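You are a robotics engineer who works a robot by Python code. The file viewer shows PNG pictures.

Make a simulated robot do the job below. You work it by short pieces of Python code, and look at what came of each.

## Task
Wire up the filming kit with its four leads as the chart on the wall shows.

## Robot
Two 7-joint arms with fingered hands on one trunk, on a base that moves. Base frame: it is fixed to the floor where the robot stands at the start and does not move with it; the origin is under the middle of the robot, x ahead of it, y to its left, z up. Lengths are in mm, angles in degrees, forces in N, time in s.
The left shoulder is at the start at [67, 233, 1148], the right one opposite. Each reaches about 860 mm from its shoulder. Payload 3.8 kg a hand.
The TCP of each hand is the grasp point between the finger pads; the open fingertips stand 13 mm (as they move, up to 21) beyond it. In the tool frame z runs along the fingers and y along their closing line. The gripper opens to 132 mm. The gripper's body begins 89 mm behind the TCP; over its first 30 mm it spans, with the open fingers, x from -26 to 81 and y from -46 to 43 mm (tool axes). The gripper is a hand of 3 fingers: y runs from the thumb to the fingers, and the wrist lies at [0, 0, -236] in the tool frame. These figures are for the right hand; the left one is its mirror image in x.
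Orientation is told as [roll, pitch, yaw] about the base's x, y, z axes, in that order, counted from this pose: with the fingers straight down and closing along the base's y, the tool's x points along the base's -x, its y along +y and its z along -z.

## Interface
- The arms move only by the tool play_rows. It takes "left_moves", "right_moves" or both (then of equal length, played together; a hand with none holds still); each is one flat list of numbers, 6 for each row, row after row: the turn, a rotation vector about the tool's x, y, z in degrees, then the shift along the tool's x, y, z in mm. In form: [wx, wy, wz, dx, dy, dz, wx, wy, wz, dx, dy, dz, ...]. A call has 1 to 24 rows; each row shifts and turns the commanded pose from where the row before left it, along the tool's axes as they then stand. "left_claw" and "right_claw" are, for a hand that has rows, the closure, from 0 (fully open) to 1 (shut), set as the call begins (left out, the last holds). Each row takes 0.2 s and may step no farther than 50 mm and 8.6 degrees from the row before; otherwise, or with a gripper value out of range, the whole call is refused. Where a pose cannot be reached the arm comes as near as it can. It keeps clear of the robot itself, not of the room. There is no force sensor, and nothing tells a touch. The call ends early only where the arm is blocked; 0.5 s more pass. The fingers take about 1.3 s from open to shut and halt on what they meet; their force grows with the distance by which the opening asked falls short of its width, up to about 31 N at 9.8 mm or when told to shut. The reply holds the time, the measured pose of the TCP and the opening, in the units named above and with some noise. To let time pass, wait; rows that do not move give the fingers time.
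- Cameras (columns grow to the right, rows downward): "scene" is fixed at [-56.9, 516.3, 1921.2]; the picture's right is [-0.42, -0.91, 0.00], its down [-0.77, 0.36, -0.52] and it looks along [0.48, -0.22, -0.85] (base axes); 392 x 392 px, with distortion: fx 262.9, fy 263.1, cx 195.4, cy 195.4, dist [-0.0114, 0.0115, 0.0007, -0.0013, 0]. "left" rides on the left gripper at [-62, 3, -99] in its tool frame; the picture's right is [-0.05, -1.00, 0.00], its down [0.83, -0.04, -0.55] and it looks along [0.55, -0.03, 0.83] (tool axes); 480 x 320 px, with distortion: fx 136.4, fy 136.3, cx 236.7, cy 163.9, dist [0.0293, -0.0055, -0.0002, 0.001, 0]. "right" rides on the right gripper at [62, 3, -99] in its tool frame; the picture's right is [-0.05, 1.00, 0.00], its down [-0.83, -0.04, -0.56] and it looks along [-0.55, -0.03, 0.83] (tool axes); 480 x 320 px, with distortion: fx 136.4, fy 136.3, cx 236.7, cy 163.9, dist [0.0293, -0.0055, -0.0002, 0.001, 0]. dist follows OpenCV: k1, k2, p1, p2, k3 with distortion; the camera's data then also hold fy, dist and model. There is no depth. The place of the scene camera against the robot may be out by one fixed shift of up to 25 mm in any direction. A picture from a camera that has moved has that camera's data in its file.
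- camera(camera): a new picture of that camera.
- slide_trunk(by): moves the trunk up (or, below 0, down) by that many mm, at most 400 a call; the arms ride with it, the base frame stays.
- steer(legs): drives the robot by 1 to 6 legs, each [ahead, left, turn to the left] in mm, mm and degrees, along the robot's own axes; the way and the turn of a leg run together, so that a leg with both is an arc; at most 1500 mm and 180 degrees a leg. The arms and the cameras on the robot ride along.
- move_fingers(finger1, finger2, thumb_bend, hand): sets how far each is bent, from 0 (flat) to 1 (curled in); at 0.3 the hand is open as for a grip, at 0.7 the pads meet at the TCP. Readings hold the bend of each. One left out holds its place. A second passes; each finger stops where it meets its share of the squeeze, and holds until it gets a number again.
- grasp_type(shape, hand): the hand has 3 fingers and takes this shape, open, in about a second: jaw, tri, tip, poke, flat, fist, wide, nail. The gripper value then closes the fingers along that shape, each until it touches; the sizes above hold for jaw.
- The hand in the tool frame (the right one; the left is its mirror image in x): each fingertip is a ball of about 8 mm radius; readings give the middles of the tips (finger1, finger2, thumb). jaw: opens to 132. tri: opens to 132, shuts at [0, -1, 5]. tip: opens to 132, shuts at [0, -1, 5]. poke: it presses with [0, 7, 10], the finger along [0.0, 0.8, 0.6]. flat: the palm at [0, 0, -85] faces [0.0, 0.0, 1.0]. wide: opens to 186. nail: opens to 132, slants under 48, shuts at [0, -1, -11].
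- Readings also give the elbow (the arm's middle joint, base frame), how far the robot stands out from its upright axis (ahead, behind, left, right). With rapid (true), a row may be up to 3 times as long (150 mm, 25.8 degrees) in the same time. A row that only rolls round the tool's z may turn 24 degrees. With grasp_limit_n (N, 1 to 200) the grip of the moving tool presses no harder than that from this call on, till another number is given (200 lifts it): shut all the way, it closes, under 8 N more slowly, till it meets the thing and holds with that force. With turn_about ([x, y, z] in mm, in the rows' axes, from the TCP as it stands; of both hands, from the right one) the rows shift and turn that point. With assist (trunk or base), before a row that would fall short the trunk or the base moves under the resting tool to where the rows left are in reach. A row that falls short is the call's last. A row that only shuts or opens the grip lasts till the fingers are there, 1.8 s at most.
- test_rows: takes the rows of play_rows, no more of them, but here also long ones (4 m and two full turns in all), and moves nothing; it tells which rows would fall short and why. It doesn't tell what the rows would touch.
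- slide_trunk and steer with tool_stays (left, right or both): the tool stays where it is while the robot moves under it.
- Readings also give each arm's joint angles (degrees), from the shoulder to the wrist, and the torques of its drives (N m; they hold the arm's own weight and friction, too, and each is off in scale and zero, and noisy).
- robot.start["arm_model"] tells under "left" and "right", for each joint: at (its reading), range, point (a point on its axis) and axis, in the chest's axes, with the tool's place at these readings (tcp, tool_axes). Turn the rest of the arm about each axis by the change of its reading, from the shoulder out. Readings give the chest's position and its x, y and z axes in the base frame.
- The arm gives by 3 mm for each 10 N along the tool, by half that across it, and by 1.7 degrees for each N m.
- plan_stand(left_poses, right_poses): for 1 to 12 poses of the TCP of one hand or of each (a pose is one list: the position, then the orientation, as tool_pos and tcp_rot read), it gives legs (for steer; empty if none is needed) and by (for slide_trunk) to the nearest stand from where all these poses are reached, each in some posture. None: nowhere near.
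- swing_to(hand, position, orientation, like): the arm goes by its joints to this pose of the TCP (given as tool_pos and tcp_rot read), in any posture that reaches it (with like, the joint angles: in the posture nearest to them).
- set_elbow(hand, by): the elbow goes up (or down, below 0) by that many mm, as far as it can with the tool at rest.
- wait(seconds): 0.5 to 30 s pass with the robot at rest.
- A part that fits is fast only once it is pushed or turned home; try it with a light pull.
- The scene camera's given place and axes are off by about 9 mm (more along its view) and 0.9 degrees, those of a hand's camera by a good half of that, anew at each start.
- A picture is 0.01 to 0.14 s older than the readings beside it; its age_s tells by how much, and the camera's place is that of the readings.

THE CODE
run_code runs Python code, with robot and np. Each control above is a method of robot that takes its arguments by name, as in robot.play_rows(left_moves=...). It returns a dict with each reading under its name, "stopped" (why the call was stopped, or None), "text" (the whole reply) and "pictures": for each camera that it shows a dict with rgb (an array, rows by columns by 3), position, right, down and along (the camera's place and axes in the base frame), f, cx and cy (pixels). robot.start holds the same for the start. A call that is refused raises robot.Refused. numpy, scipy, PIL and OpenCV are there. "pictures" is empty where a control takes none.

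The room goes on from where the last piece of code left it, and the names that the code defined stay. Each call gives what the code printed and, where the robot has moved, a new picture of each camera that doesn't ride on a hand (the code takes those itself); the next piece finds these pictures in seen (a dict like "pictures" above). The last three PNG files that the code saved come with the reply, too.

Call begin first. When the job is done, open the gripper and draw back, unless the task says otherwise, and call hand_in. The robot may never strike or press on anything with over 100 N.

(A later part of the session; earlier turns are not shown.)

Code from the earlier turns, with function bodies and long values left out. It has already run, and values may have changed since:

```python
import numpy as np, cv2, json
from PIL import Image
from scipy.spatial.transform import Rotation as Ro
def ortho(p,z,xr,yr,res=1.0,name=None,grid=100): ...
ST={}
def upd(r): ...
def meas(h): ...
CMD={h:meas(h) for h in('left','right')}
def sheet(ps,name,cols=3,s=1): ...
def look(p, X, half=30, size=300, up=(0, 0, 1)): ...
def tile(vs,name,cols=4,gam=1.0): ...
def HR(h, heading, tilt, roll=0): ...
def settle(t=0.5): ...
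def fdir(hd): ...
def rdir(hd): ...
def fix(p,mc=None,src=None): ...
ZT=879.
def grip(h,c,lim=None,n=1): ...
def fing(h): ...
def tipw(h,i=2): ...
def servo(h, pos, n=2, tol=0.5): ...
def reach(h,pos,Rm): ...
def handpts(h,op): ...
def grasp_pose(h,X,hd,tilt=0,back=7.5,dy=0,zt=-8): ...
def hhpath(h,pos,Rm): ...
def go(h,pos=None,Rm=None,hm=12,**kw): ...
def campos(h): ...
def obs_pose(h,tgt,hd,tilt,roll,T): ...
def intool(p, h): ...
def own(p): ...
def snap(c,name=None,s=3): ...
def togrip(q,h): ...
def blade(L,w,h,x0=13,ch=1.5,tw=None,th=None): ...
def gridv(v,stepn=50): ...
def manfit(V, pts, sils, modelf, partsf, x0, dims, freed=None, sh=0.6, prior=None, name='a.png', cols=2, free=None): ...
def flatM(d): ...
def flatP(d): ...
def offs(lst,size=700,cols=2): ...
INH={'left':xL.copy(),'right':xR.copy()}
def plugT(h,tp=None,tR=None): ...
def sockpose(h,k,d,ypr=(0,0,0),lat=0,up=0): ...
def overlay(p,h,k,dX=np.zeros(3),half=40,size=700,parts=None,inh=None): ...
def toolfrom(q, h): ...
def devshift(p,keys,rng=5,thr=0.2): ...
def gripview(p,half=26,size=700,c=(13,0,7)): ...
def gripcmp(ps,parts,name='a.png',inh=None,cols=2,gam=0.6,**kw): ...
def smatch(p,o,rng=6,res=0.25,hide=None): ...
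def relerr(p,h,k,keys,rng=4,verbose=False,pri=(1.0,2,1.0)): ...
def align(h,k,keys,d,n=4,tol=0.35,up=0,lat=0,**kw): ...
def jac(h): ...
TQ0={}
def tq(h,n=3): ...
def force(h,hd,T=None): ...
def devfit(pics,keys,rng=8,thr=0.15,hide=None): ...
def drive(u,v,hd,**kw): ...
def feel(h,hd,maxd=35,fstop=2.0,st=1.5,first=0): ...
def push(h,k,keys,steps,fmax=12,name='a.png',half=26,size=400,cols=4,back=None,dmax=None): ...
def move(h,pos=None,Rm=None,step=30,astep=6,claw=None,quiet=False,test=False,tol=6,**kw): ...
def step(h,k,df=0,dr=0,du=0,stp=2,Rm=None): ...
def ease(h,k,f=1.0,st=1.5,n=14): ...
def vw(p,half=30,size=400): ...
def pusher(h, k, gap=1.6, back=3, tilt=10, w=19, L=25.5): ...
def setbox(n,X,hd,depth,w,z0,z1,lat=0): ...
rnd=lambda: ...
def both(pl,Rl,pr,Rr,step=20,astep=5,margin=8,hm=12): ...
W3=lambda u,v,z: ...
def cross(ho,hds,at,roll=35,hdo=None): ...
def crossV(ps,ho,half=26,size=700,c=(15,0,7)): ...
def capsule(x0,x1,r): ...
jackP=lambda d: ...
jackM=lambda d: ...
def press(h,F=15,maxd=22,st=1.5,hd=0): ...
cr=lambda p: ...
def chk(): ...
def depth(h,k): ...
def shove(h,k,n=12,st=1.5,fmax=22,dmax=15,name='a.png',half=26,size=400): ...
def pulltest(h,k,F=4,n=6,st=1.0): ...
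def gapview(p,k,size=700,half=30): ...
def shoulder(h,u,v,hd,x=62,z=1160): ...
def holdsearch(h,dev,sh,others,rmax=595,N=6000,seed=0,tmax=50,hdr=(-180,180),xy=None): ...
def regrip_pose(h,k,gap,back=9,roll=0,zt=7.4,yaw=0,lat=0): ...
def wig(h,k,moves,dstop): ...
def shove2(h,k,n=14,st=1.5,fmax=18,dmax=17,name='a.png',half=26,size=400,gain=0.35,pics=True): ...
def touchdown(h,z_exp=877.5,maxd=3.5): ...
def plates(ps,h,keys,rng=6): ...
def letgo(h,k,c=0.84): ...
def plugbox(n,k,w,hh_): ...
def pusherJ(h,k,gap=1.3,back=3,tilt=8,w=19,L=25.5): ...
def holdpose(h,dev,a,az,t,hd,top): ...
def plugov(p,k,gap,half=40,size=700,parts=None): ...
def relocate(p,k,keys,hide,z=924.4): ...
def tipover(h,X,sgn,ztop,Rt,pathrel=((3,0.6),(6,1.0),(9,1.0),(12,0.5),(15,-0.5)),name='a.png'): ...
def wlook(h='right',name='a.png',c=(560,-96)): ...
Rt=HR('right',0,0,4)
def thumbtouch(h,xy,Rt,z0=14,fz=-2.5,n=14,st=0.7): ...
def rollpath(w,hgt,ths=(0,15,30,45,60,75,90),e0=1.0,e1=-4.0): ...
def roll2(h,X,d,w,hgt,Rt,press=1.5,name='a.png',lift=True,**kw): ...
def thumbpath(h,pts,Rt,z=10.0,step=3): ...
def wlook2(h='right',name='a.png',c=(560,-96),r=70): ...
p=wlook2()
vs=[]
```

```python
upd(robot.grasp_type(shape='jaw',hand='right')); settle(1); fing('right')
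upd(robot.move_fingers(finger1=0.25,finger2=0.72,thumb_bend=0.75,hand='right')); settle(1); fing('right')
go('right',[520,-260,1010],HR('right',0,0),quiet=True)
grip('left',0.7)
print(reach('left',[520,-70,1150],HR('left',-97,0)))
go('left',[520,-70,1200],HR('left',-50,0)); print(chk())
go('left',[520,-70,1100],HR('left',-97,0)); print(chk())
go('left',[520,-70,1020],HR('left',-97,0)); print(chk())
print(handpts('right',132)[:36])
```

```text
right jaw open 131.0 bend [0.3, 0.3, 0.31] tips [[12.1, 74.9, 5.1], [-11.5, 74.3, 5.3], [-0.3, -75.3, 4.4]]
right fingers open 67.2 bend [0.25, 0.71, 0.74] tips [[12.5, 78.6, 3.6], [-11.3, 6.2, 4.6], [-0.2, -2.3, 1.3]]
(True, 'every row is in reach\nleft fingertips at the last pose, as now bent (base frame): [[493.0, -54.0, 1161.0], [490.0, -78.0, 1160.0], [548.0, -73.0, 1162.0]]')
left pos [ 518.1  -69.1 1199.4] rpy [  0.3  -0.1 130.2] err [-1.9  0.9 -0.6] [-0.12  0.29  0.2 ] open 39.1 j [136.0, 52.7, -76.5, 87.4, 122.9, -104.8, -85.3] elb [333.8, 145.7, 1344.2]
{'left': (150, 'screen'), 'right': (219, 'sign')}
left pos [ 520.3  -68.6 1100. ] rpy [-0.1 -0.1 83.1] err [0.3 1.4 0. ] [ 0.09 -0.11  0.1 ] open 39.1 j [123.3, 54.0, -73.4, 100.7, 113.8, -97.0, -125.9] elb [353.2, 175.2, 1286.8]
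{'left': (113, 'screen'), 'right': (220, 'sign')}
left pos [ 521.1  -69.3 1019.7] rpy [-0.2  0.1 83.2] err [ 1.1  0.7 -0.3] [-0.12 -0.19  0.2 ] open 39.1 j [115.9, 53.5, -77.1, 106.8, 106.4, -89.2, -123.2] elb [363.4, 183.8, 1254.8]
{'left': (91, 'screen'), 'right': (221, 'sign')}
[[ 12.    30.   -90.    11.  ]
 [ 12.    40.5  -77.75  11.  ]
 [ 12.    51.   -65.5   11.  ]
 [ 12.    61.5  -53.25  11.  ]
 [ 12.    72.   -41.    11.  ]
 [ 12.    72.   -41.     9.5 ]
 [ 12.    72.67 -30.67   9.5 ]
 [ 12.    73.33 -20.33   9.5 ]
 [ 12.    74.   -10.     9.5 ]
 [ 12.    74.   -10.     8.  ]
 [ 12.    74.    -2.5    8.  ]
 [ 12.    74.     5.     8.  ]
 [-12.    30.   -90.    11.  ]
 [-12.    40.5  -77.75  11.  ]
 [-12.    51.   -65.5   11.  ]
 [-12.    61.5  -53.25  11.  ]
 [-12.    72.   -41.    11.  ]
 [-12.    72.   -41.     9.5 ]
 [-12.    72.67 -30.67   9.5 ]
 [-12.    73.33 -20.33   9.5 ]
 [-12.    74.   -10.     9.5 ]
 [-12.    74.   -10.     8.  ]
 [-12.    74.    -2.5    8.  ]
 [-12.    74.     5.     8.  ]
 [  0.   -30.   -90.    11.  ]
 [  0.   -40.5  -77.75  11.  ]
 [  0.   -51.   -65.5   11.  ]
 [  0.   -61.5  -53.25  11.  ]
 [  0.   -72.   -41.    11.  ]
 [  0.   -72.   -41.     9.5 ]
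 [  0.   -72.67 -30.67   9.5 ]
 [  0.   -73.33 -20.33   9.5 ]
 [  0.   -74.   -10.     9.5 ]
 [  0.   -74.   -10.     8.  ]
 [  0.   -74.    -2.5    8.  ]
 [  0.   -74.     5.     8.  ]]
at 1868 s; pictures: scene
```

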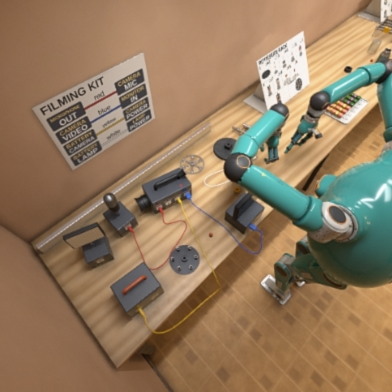

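```python
upd(robot.move_fingers(finger1=0.25,finger2=0.8,thumb_bend=0.92,hand='right')); settle(1); fing('right')
def pinpts():
    A=handpts('right',132)[:12].copy(); t=np.array(ST['right_fingertips'][0]); w=np.clip((A[:,2]+90)/95,0,1); A[:,1]+=(t[1]-74)*w; A[:,2]+=(t[2]-5)*w
    B=handpts('right',0)[12:].copy(); B[:24,2]-=10*np.clip((B[:24,2]+40)/45,0,1)
    return np.r_[A,B]
def hh2(pl,Rl,pr,Rr,opl=None):
    A=handpts('left',ST['left_opening'] if opl is None else opl); B=pinpts()
    a=pl+A[:,:3]@Rl.T; b=pr+B[:,:3]@Rr.T; D=np.linalg.norm(a[:,None]-b[None],axis=2)-A[:,3,None]-B[None,:,3]; i,j=np.unravel_index(D.argmin(),D.shape)
    return round(float(D.min()),1),A[i].round().tolist(),B[j].round().tolist(),'bench',round(float((b[12:,2]-B[12:,3]).min()-ZT),1)
Xf=np.array([526,-95,ZT+4.75]); hdC=-97
G,Rg=grasp_pose('left',Xf,hdC,0,7.5); G[2]=876.5
f1=np.array(ST['right_fingertips'][0])
for roll in (0,5,10):
  for tl in (-15,0,15):
    Rp=HR('right',hdC+90,0,roll); Rp=Ro.from_rotvec(np.radians(tl)*fdir(hdC)).as_matrix()@Rp
    Pp=Xf+6*fdir(hdC)+[0,0,12.75]-Rp@f1
    print(roll,tl,hh2(G,Rg,Pp,Rp,12.5),hh2(G+[0,0,15],Rg,Pp,Rp,30)[0],hh2(G+[0,0,40],Rg,Pp,Rp,40)[0])
go('left',[520,-130,960],HR('left',-97,0)); settle(); pL=snap('left')
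ortho(fix(pL),890,(480,560),(-130,-30),res=0.12,grid=10,name='a.png')
print(chk())
```

```text
right fingers open 53.0 bend [0.25, 0.76, 0.9] tips [[12.5, 78.6, 3.6], [-11.5, -0.1, -3.6], [-0.2, 14.7, -15.4]]
0 -15 (1.3, [12.0, 14.0, -11.0, 8.0], [12.0, 79.0, 4.0, 8.0], 'bench', 11.5) 7.4 7.4
0 0 (-2.2, [0.0, 0.0, -236.0, 48.0], [0.0, 0.0, -225.0, 48.0], 'bench', 18.1) -3.0 -2.9
0 15 (1.4, [12.0, 14.0, -11.0, 8.0], [12.0, 79.0, 4.0, 8.0], 'bench', 21.0) 4.0 2.7
5 -15 (1.3, [12.0, 14.0, -11.0, 8.0], [12.0, 79.0, 4.0, 8.0], 'bench', 5.5) 8.1 9.6
5 0 (1.3, [12.0, 14.0, -11.0, 8.0], [12.0, 79.0, 4.0, 8.0], 'bench', 10.5) 7.7 12.2
5 15 (1.4, [12.0, 14.0, -11.0, 8.0], [12.0, 79.0, 4.0, 8.0], 'bench', 13.7) 4.1 3.6
10 -15 (1.3, [12.0, 14.0, -11.0, 8.0], [12.0, 79.0, 4.0, 8.0], 'bench', -0.5) 8.3 11.9
10 0 (1.3, [12.0, 14.0, -11.0, 8.0], [12.0, 79.0, 4.0, 8.0], 'bench', 2.9) 7.7 12.8
10 15 (1.4, [12.0, 14.0, -11.0, 8.0], [12.0, 79.0, 4.0, 8.0], 'bench', 6.4) 4.4 4.9
left pos [ 518.5 -131.   959.5] rpy [-0.1  0.1 83.3] err [-1.5 -1.  -0.5] [-0.11 -0.09  0.3 ] open 39.1 j [113.3, 42.9, -80.8, 106.2, 100.4, -83.6, -114.8] elb [399.2, 140.7, 1225.0]
{'left': (67, 'screen'), 'right': (221, 'sign')}
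at 1872 s; pictures: scene, a.png
```

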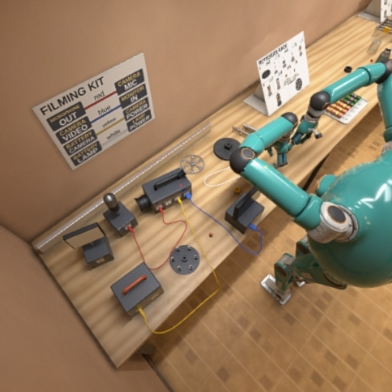

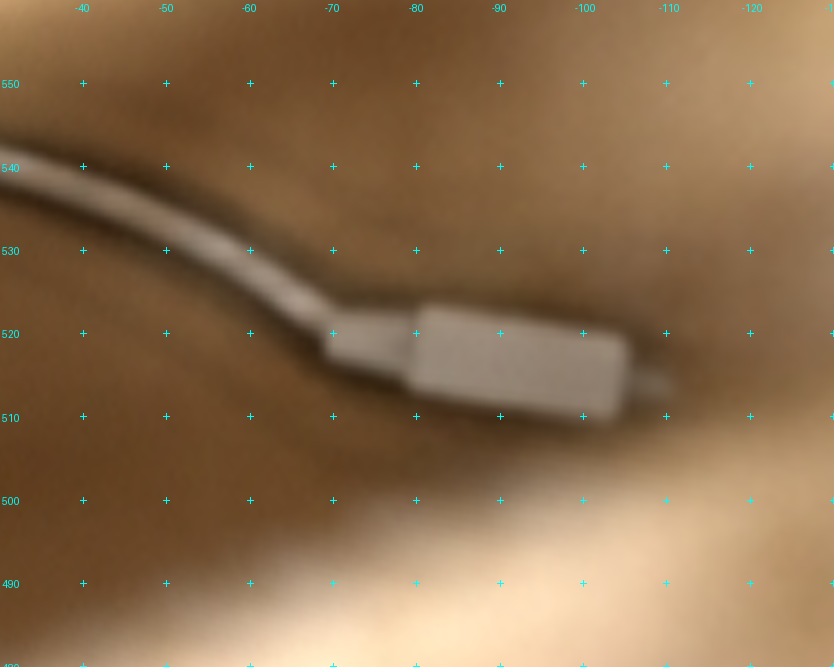

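```python
def nosl(w,hgt,e,phi,n=10,R=8.):
    out=[]
    for t in np.linspace(0,90,n+1):
        rho=np.radians(t+phi*t/90); a=rho-(w/2-e)/R
        if a<0: s,z=-w/2-e-R*rho,hgt+R
        elif a<np.pi/2: s,z=-w-R*np.sin(a),hgt+R*np.cos(a)
        else: s,z=-w-R,hgt-R*(a-np.pi/2)
        c,sn=np.cos(np.radians(t)),np.sin(np.radians(t)); out.append((t,w/2+s*c+z*sn,-s*sn+z*c))
    return out
def pinR(hd,roll,tl): return Ro.from_rotvec(np.radians(tl)*fdir(hd)).as_matrix()@HR('right',hd+90,0,roll)
def rollpin(X,hd,w,hgt,e=1.0,phi=28,ahead=6,pre=-3.5,sg=1,name='a.png',tl1=0):
    h='right'; f1=np.array(ST['right_fingertips'][0]); d=-sg*rdir(hd); pa=nosl(w,hgt,e,phi); print(np.round(pa,1).tolist())
    def pose(t,s,z):
        Rp=pinR(hd,1+4*t/90,tl1-sg*phi*(1-t/90)); return np.r_[X[:2],ZT+0.7]+ahead*fdir(hd)+s*d+[0,0,z]-Rp@f1,Rp
    P,Rp=pose(*pa[0]); print(hh2(*meas('left'),P,Rp),hh2(*meas('left'),*pose(*pa[-1])))
    move(h,P+[0,0,40],Rp,quiet=True); move(h,P+[0,0,5],step=6,quiet=True); servo(h,P+[0,0,5]); TQ0[h]=tq(h,2); log=[]
    Xl=np.r_[X[:2],887]+5*d; V=lambda: look(fix(snap('left')),Xl,28,330); vs=[V()]
    for i in range(14):
        move(h,CMD[h][0]-[0,0,0.8],quiet=True); Fz=force(h,0)[2]; log.append((round(float(tipw(h,0)[2]-ZT),1),round(float(Fz),1)))
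        if Fz<pre: break
    print(log); off=CMD[h][0]-P; print('off',off,'tip err',meas(h)[0]-P); vs.append(V()); log=[]
    for q in pa[1:]:
        P,Rp=pose(*q); move(h,P+off,Rp,step=1.5,astep=2,quiet=True); vs.append(V()); log.append(round(float(tipw(h,0)[2]-ZT),1))
    print(log); tile(vs,name,4,gam=0.8)
grip('left',0.3)
go('left',np.r_[(np.array([522,-94,0])-50*fdir(-98))[:2],935],HR('left',-98,25),quiet=True); print(chk())
rollpin(np.array([516.3,-93]),-98,9.5,12.5)
print(chk())
```

```text
{'left': (31, 'screen'), 'right': (220, 'sign')}
[[0.0, -1.0, 20.5], [9.0, 0.7, 21.4], [18.0, 2.5, 22.3], [27.0, 4.5, 23.0], [36.0, 6.6, 23.4], [45.0, 8.7, 23.4], [54.0, 10.7, 22.9], [63.0, 12.6, 22.1], [72.0, 14.3, 20.9], [81.0, 15.8, 19.3], [90.0, 17.1, 17.5]]
(53.5, [0.0, -53.0, 5.0, 8.0], [12.0, 74.0, -42.0, 11.0], 'bench', 8.2) (55.9, [0.0, -53.0, 5.0, 8.0], [12.0, 77.0, -21.0, 10.0], 'bench', 11.2)
[(25.0, -0.3), (24.7, -0.3), (22.4, -0.5), (21.6, -0.2), (20.7, 0.0), (21.4, -0.8), (21.7, -1.8), (21.8, -0.8), (22.7, -2.8), (19.5, -4.2)]
off [-1.81 -1.94 -2.6 ] tip err [-0.09 -1.03 -1.5 ]
[20.5, 22.4, 20.6, 21.1, 20.7, 20.2, 19.1, 18.4, 16.9, 14.6]
{'left': (31, 'screen'), 'right': (187, 'sign')}
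at 1895 s; pictures: scene, a.png
```

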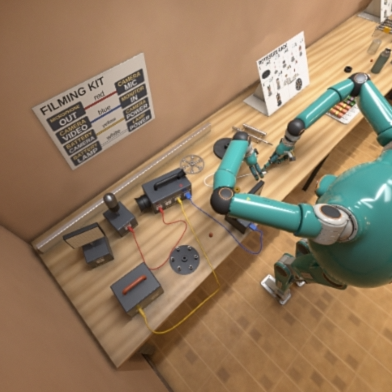

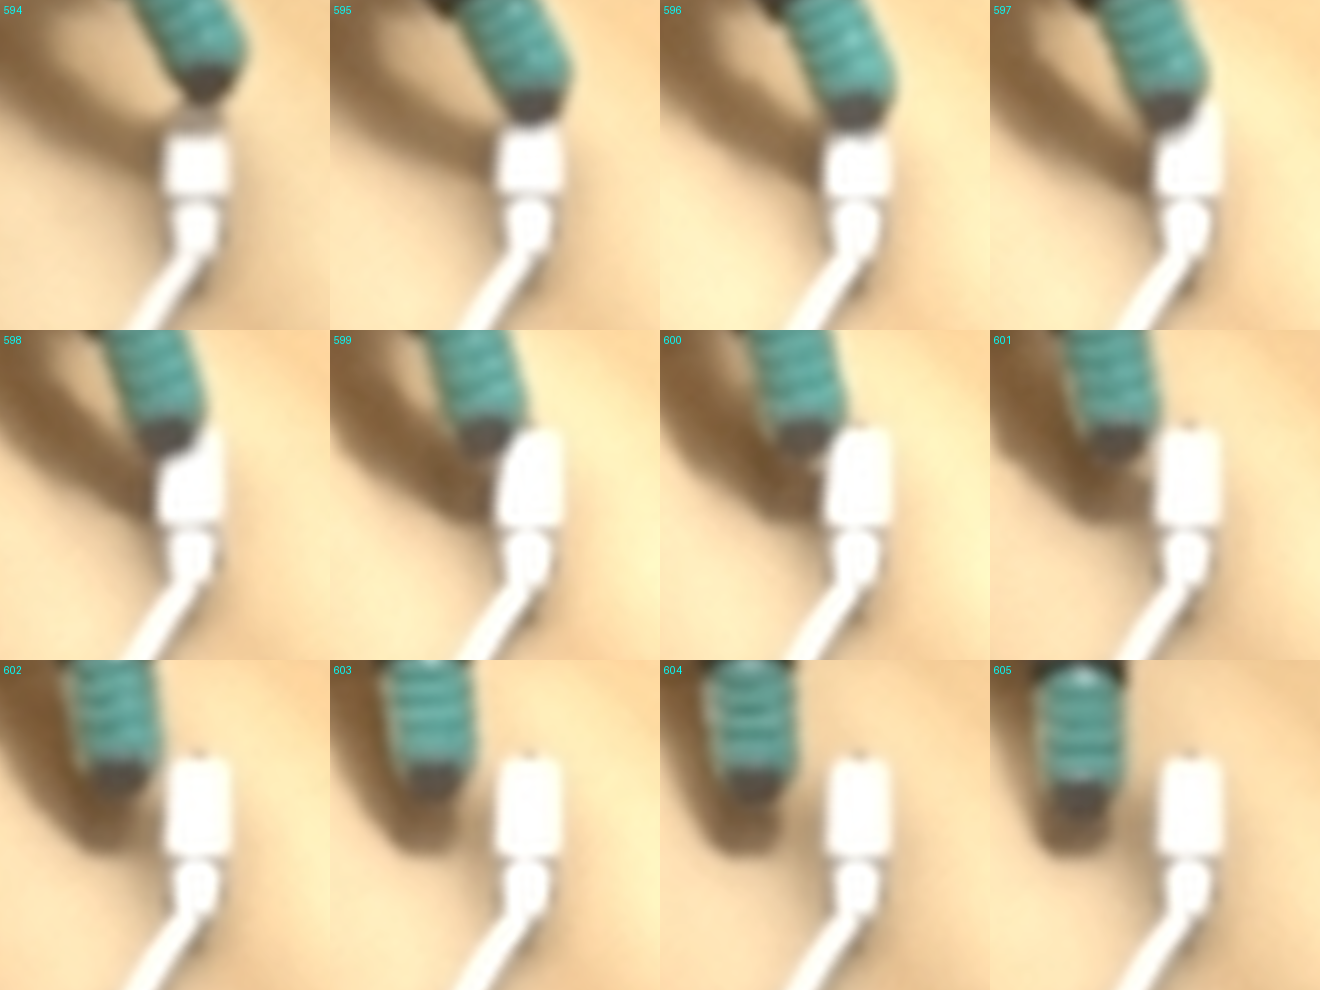

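```python
move('right',CMD['right'][0]+[0,-20,45],quiet=True)
upd(robot.grasp_type(shape='jaw',hand='right')); settle(1); grip('right',0)
upd(robot.move_fingers(thumb_bend=0.95,hand='right')); upd(robot.move_fingers(finger2=0.8,hand='right')); settle(1); fing('right')
p=snap('right'); q=snap('left')
tile([look(fix(p),tipw('right',0)+[0,-30,20],70,600),look(fix(q),tipw('right',0),50,600)],'b.png',2,gam=0.7)
ortho(fix(q),891.5,(490,550),(-125,-55),res=0.12,grid=10,name='a.png')
```

```text
right fingers open 50.3 bend [0.3, 0.75, 0.96] tips [[11.6, 74.0, 5.4], [-11.8, -0.8, -4.1], [0.7, 21.9, -32.2]]
at 1902 s; pictures: scene, b.png, a.png
```

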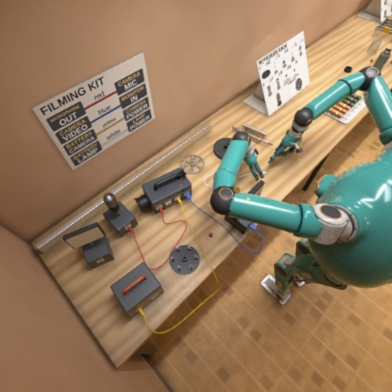

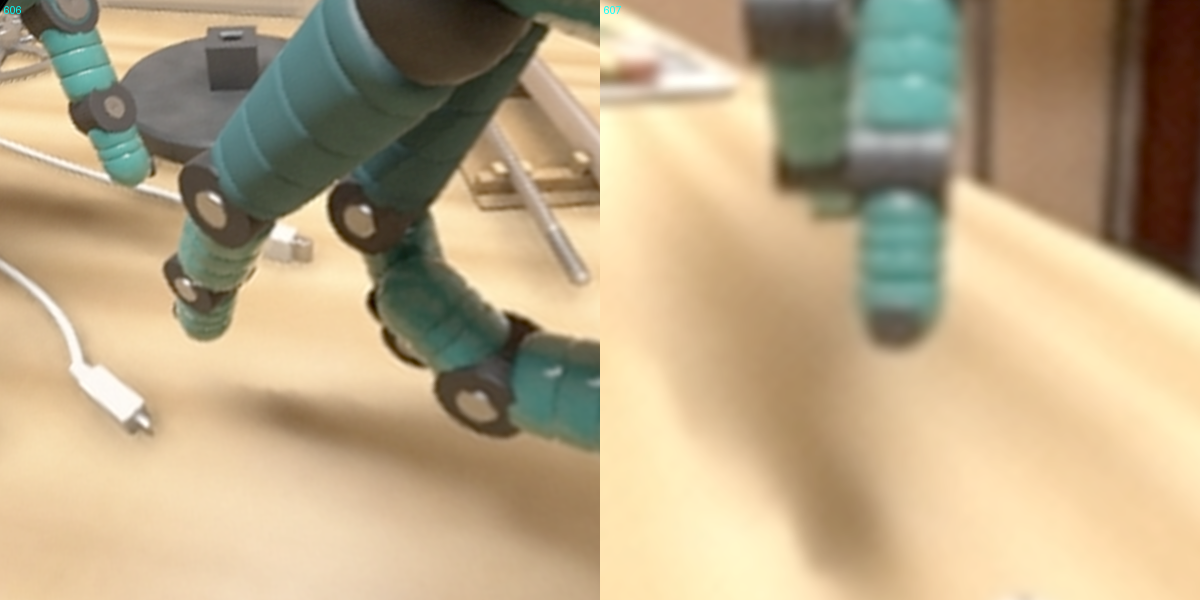

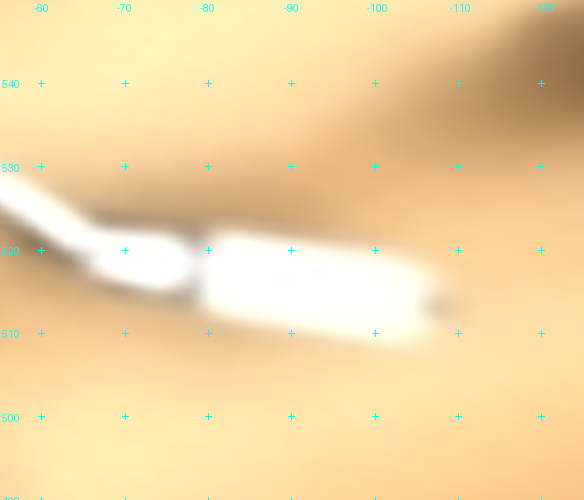

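```python
move('right',CMD['right'][0]+[0,0,30],quiet=True)
upd(robot.grasp_type(shape='jaw',hand='right')); settle(1)
upd(robot.grasp_type(shape='flat',hand='right')); settle(1); fing('right'); vs=[snap('right')]
upd(robot.move_fingers(thumb_bend=0.95,hand='right')); settle(1); fing('right'); vs.append(snap('right'))
upd(robot.grasp_type(shape='jaw',hand='right')); settle(1)
upd(robot.grasp_type(shape='poke',hand='right')); settle(1); fing('right'); vs.append(snap('right'))
upd(robot.grasp_type(shape='jaw',hand='right')); settle(1)
upd(robot.move_fingers(finger1=0.1,finger2=0.0,thumb_bend=0.95,hand='right')); settle(1); fing('right'); vs.append(snap('right'))
sheet(vs,'a.png',2,1.5)
```

```text
right flat open 0.1 bend [0.55, 0.57, 0.16] tips [[10.9, 23.7, 16.2], [-12.0, 22.8, 15.1], [0.3, 21.1, 2.0]]
right fingers open 9.8 bend [0.61, 0.6, 0.92] tips [[11.7, 14.1, 14.3], [-12.0, 15.9, 14.8], [-0.2, 11.7, -6.5]]
right poke open 0.2 bend [0.73, 0.73, 1.0] tips [[11.9, 16.3, -20.0], [-12.2, 15.6, -20.6], [-0.3, 27.1, -16.3]]
right fingers open 58.4 bend [0.11, 0.0, 0.95] tips [[12.3, 93.9, -6.4], [-11.9, 103.9, -12.7], [0.4, 25.2, -28.1]]
at 1917 s; pictures: scene, a.png
```

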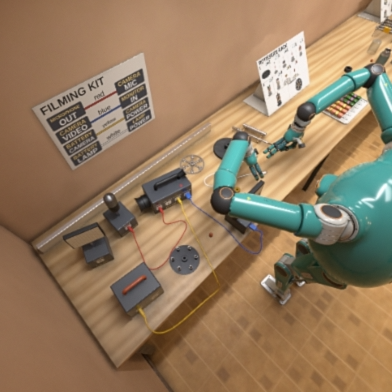

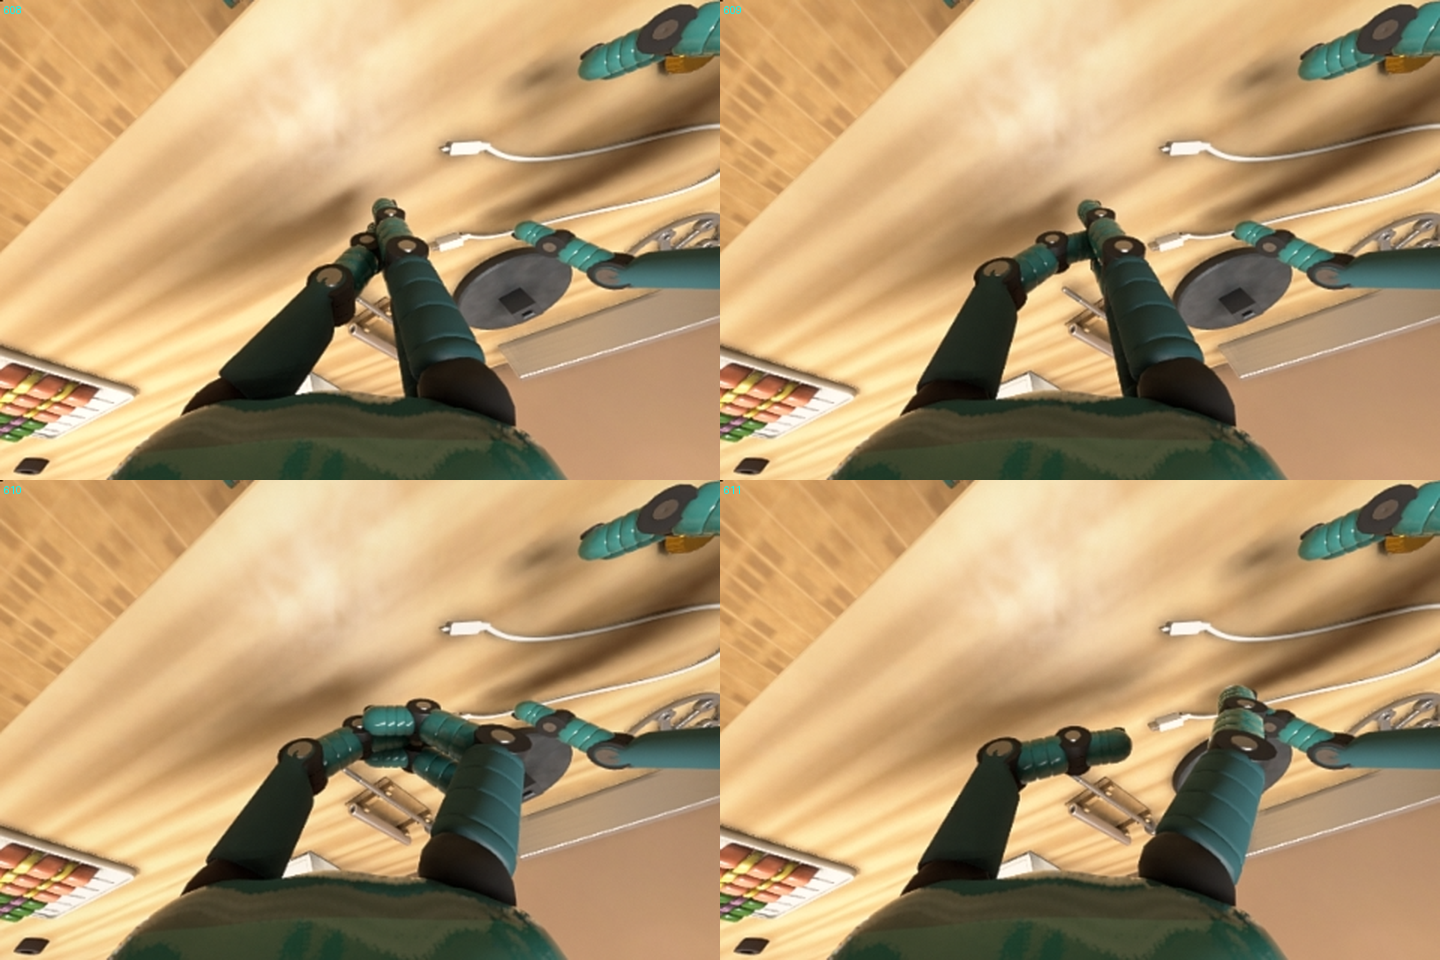

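```python
upd(robot.grasp_type(shape='jaw',hand='right')); settle(1)
upd(robot.grasp_type(shape='flat',hand='right')); settle(1); fing('right')
def chain(pts,rs,x):
    out=[]
    for (a,b),r in zip(zip(pts[:-1],pts[1:]),rs):
        for t in np.linspace(0,1,4): out.append([x,*(np.array(a)+(np.array(b)-np.array(a))*t),r])
    return out
def pinpts():
    F_=[(30,-90),(38,-27),(30,-2),(23,15.5)]; T_=[(-30,-90),(-18,-27),(3,-10),(21,2)]; rs=(11,9.5,8)
    return np.r_[chain(F_,rs,12),chain(F_,rs,-12),chain(T_,rs,0),handpts('right',0)[36:]]
f1=np.array([11.5,23.3,15.6])
for roll in (25,32,40):
  for tl in (-20,0,10):
    Rp=pinR(hdC,roll,tl); Pp=Xf+8*fdir(hdC)+[3,0,12.75]-Rp@f1
    print(roll,tl,hh2(G,Rg,Pp,Rp,12.5),hh2(G+[0,0,15],Rg,Pp,Rp,30)[0],hh2(G+[0,0,40],Rg,Pp,Rp,40)[0])
def rollpin(X,hd,w,hgt,e=1.0,phi=28,ahead=8,pre=-3.5,sg=1,name='a.png',tl1=8,lean=32,upto=90):
    h='right'; d=-sg*rdir(hd); pa=nosl(w,hgt,e,phi)
    def pose(t,s,z):
        Rp=pinR(hd,lean,tl1-sg*phi*(1-t/90)); return np.r_[X[:2],ZT+0.7]+ahead*fdir(hd)+s*d+[0,0,z]-Rp@f1,Rp
    P,Rp=pose(*pa[0]); print(hh2(*meas('left'),P,Rp),hh2(*meas('left'),*pose(*pa[-1])))
    assert move(h,P+[0,0,40],Rp,quiet=True); move(h,P+[0,0,5],step=6,quiet=True); servo(h,P+[0,0,5]); TQ0[h]=tq(h,2); log=[]
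    Xl=np.r_[X[:2],887]+5*d; V=lambda: look(fix(snap('left')),Xl,28,330); vs=[V()]
    for i in range(16):
        move(h,CMD[h][0]-[0,0,0.8],quiet=True); Fz=force(h,0)[2]; log.append((round(float(tipw(h,0)[2]-ZT),1),round(float(Fz),1)))
        if Fz<pre: break
    print(log); off=CMD[h][0]-P; print('off',off,'tip err',meas(h)[0]-P); vs.append(V()); log=[]
    for q in pa[1:]:
        if q[0]>upto: break
        P,Rp=pose(*q); move(h,P+off,Rp,step=1.5,astep=2,quiet=True); vs.append(V()); log.append(round(float(tipw(h,0)[2]-ZT),1))
    print(log); tile(vs,name,4,gam=1.3)
rollpin(np.array([516.0,-93]),-98,9.5,12.5,pre=-2.5)
print(chk())
```

```text
right flat open 0.0 bend [0.56, 0.55, 0.16] tips [[11.7, 23.6, 15.5], [-12.5, 26.2, 15.7], [0.3, 23.3, 0.9]]
25 -20 (-1.0, [0.0, -46.0, -58.0, 11.0], [-12.0, 38.0, -27.0, 11.0], 'bench', 1.4) -0.7 0.9
25 0 (1.2, [0.0, 0.0, -108.0, 28.0], [12.0, 35.0, -48.0, 11.0], 'bench', 9.5) 0.2 0.5
25 10 (-0.7, [0.0, -18.0, -108.0, 28.0], [-12.0, 35.0, -48.0, 11.0], 'bench', 13.5) -0.1 1.3
32 -20 (-0.5, [0.0, -25.0, -12.0, 8.0], [-12.0, 23.0, 16.0, 8.0], 'bench', 1.4) 1.5 6.3
32 0 (1.2, [0.0, -25.0, -12.0, 8.0], [-12.0, 23.0, 16.0, 8.0], 'bench', 9.4) 0.9 3.9
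32 10 (3.2, [12.0, 14.0, -11.0, 8.0], [12.0, 23.0, 16.0, 8.0], 'bench', 13.5) -0.1 3.8
40 -20 (-0.6, [0.0, -25.0, -12.0, 8.0], [-12.0, 23.0, 16.0, 8.0], 'bench', 1.4) 3.8 11.8
40 0 (1.1, [0.0, -25.0, -12.0, 8.0], [-12.0, 23.0, 16.0, 8.0], 'bench', 9.4) 1.0 7.6
40 10 (3.2, [12.0, 14.0, -11.0, 8.0], [12.0, 23.0, 16.0, 8.0], 'bench', 13.5) -0.1 6.3
(53.6, [0.0, -53.0, 5.0, 8.0], [-12.0, 38.0, -27.0, 11.0], 'bench', 5.1) (49.5, [0.0, -53.0, 5.0, 8.0], [-12.0, 30.0, -2.0, 10.0], 'bench', 13.4)
[(25.3, 0.2), (25.3, -1.0), (25.2, -0.4), (24.3, -1.3), (24.2, -1.1), (21.3, -0.8), (21.9, -1.3), (20.7, -0.0), (20.6, -3.3)]
off [-0.41 -0.36 -0.81] tip err [ 2.4  -0.72 -0.4 ]
[21.2, 21.3, 22.8, 23.4, 21.9, 21.8, 21.2, 21.0, 18.3, 16.8]
{'left': (29, 'screen'), 'right': (168, 'bench')}
at 1937 s; pictures: scene, a.png
```

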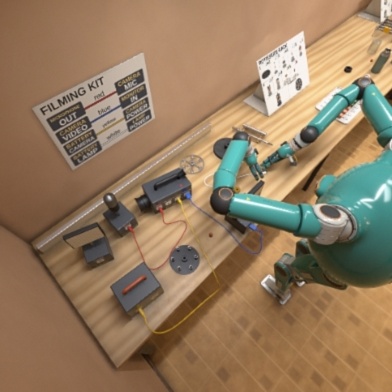

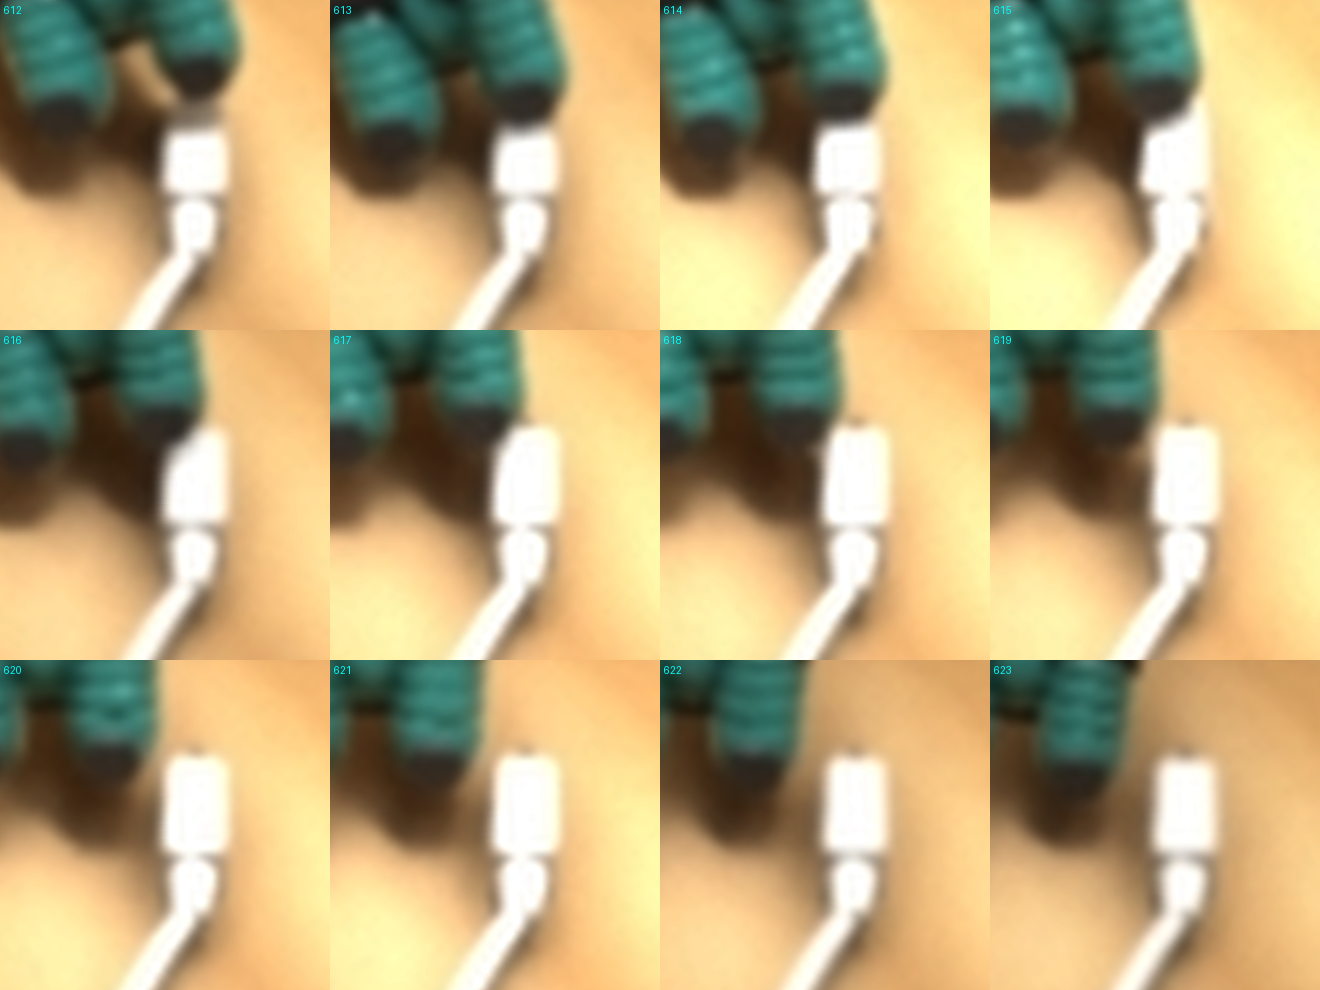

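```python
def rollpin(X,hd,w,hgt,e=1.0,phi=28,ahead=8,pre=3,sg=1,name='a.png',tl1=8,lean=38,upto=90,ds=0):
    h='right'; d=-sg*rdir(hd); pa=nosl(w,hgt,e,phi)
    def pose(t,s,z):
        Rp=pinR(hd,lean,tl1-sg*phi*(1-t/90)); return np.r_[X[:2],ZT+0.7]+ahead*fdir(hd)+(s+ds)*d+[0,0,z]-Rp@f1,Rp
    P,Rp=pose(*pa[0]); print(hh2(*meas('left'),P,Rp),hh2(*meas('left'),*pose(*pa[-1])))
    assert move(h,P+[0,0,30],Rp,quiet=True); move(h,P+[0,0,4],step=6,quiet=True); TQ0[h]=tq(h,2); log=[]
    Xl=np.r_[X[:2],887]+5*d; V=lambda: look(fix(snap('left')),Xl,28,330); vs=[V()]
    off=np.array([0,0,-pre]); move(h,P+off,step=1,quiet=True); print(force(h,0),meas(h)[0]-P); vs.append(V()); log=[]
    for q in pa[1:]:
        if q[0]>upto: break
        P,Rp=pose(*q); move(h,P+off,Rp,step=1.5,astep=2,quiet=True); vs.append(V()); log.append(round(float(tipw(h,0)[2]-ZT),1))
    print(log); tile(vs,name,4,gam=1.3)
move('right',CMD['right'][0]+[0,0,25],quiet=True)
rollpin(np.array([516.0,-93]),-98,9.5,12.5,e=2,pre=3,ds=-1.5,phi=24)
print(chk())
```

```text
(55.5, [12.0, 53.0, 5.0, 8.0], [12.0, 30.0, -2.0, 10.0], 'bench', 6.6) (52.1, [0.0, -53.0, 5.0, 8.0], [-12.0, 30.0, -2.0, 10.0], 'bench', 13.4)
[ 0.54 -0.74 -5.66] [ 1.18 -0.81 -2.36]
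[21.8, 19.2, 21.1, 19.5, 20.9, 20.4, 20.3, 19.3, 14.2, 14.0]
{'left': (32, 'screen'), 'right': (148, 'bench')}
at 1952 s; pictures: scene, a.png
```

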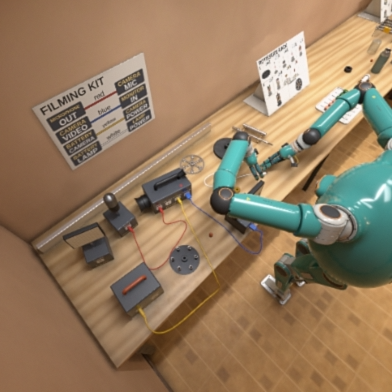

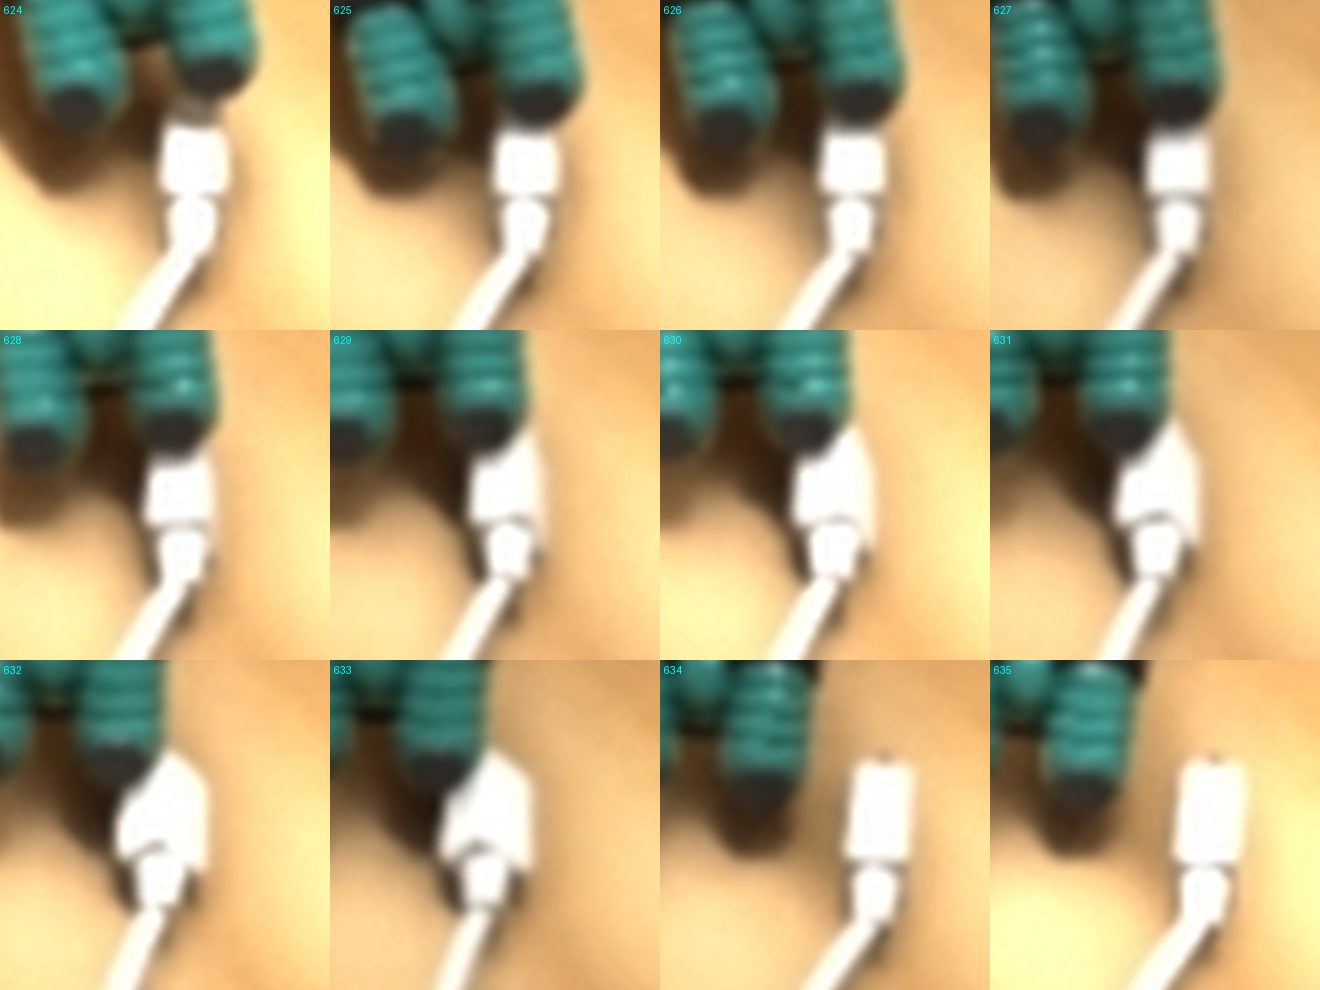

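```python
def topview(name='b.png',z=891.5,c=(520,-93)):
    q=snap('left'); ortho(fix(q),z,(c[0]-30,c[0]+30),(c[1]-32,c[1]+38),res=0.12,grid=10,name=name); return q
def sidepin(X,hd,pa,ahead=6,sg=1,name='a.png',tl=6,lean=38,dz=0.3):
    h='right'; d=-sg*rdir(hd); Rp=pinR(hd,lean,tl)
    B=lambda s,z: np.r_[X[:2],ZT+dz]+ahead*fdir(hd)+s*d+[0,0,z]-Rp@f1
    P=B(*pa[0]); print(hh2(*meas('left'),P,Rp),hh2(*meas('left'),B(*pa[-1]),Rp))
    assert move(h,P+[0,0,20],Rp,quiet=True); move(h,P,step=4,quiet=True); TQ0[h]=tq(h,2); log=[]
    Xl=np.r_[X[:2],887]+5*d; V=lambda: look(fix(snap('left')),Xl,28,330); vs=[V()]
    for q in pa[1:]:
        move(h,B(*q),step=1.2,quiet=True); vs.append(V()); log.append((round(float(tipw(h,0)[2]-ZT),1),round(float(force(h,0)[2]),1)))
    print(log); tile(vs,name,4,gam=1.3)
move('right',CMD['right'][0]+[0,-10,25],quiet=True)
q=topview()
```

```text
at 1953 s; pictures: scene, b.png
```

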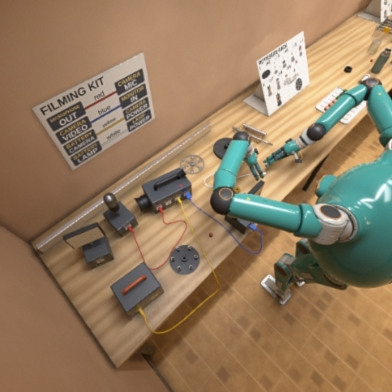

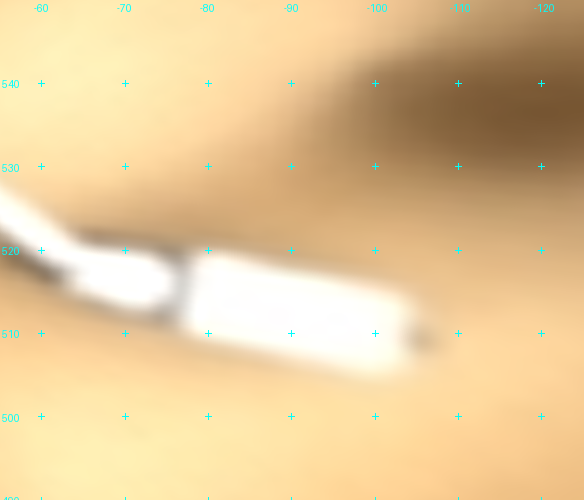

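```python
hdC=-101.5; Xf=np.array([523.3,-92.5,ZT+4.75]); G,Rg=grasp_pose('left',Xf,hdC,0,7.5); G[2]=876.5
for tl in (20,28):
    Rp=pinR(hdC,40,tl); Pp=Xf+8*fdir(hdC)+[1,0,12.75]-Rp@f1
    print(tl,hh2(G,Rg,Pp,Rp,12.5),hh2(G+[0,0,15],Rg,Pp,Rp,36),hh2(G+[0,0,40],Rg,Pp,Rp,40)[0])
PA=[(-15,14.5),(-11.7,16.5),(-8.5,18.6),(-5.5,20.3),(-2,20.6),(1.3,20.6),(5,20.2),(8,19.4),(10.5,18.2),(11.5,16.5),(11.5,15.5)]
sidepin(np.array([511.2,-90.3]),hdC,PA,ahead=7,tl=22,lean=40)
```

```text
20 (1.5, [12.0, 14.0, -11.0, 8.0], [12.0, 23.0, 16.0, 8.0], 'bench', 16.2) (-0.0, [0.0, -26.0, -11.0, 8.0], [-12.0, 23.0, 16.0, 8.0], 'bench', 16.2) 5.9
28 (1.6, [12.0, 14.0, -11.0, 8.0], [12.0, 23.0, 16.0, 8.0], 'bench', 17.3) (0.9, [0.0, -26.0, -11.0, 8.0], [-12.0, 23.0, 16.0, 8.0], 'bench', 17.3) 3.0
(39.4, [12.0, 53.0, 5.0, 8.0], [12.0, 33.0, -10.0, 10.0], 'bench', 13.8) (50.3, [12.0, 53.0, 5.0, 8.0], [12.0, 38.0, -27.0, 11.0], 'bench', 14.8)
[(14.1, -0.2), (18.3, 0.8), (18.4, 0.4), (20.4, -1.0), (19.1, -0.4), (19.4, -1.7), (19.6, -1.2), (16.8, -2.0), (17.1, -4.5), (16.7, -5.0)]
at 1965 s; pictures: scene, a.png
```

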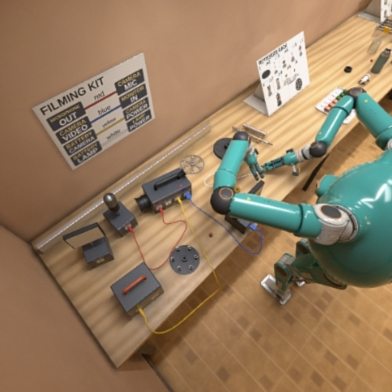

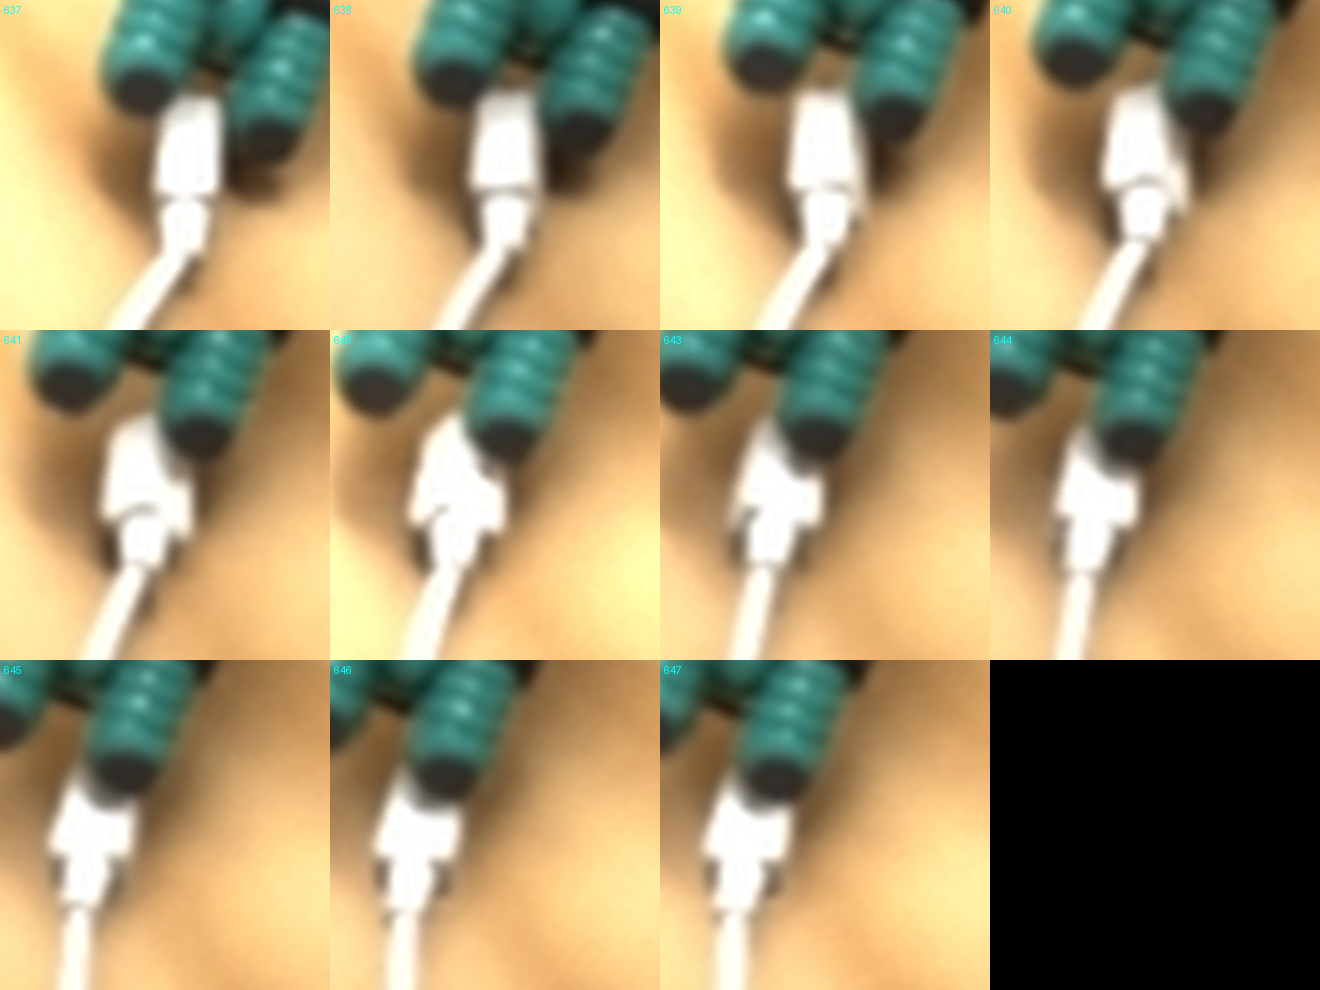

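```python
q0=snap('left'); r0=snap('right'); print(tipw('right',0),tipw('right',1))
P=np.r_[(np.array([524,-92,0])-25*fdir(-108))[:2],935]; Rl=HR('left',-108,0); print(hh2(P,Rl,*meas('right')))
move('left',P,Rl,step=10,quiet=True); settle(); q1=snap('left'); print(chk())
ims=[np.asarray(ortho(fix(q),888.5,(495,555),(-122,-52),res=0.12,grid=10)) for q in (q0,q1,r0)]
tile(ims+[look(fix(r0),[524,-92,886],35,584)['rgb'][42:542]],'a.png',2,gam=1.0)
```

```text
[521.24 -99.96 895.73] [ 543.76 -103.27  905.16]
(35.1, [0.0, -53.0, 5.0, 8.0], [-12.0, 23.0, 16.0, 8.0], 'bench', 15.1)
{'left': (55, 'screen'), 'right': (135, 'bench')}
at 1969 s; pictures: scene, a.png
```

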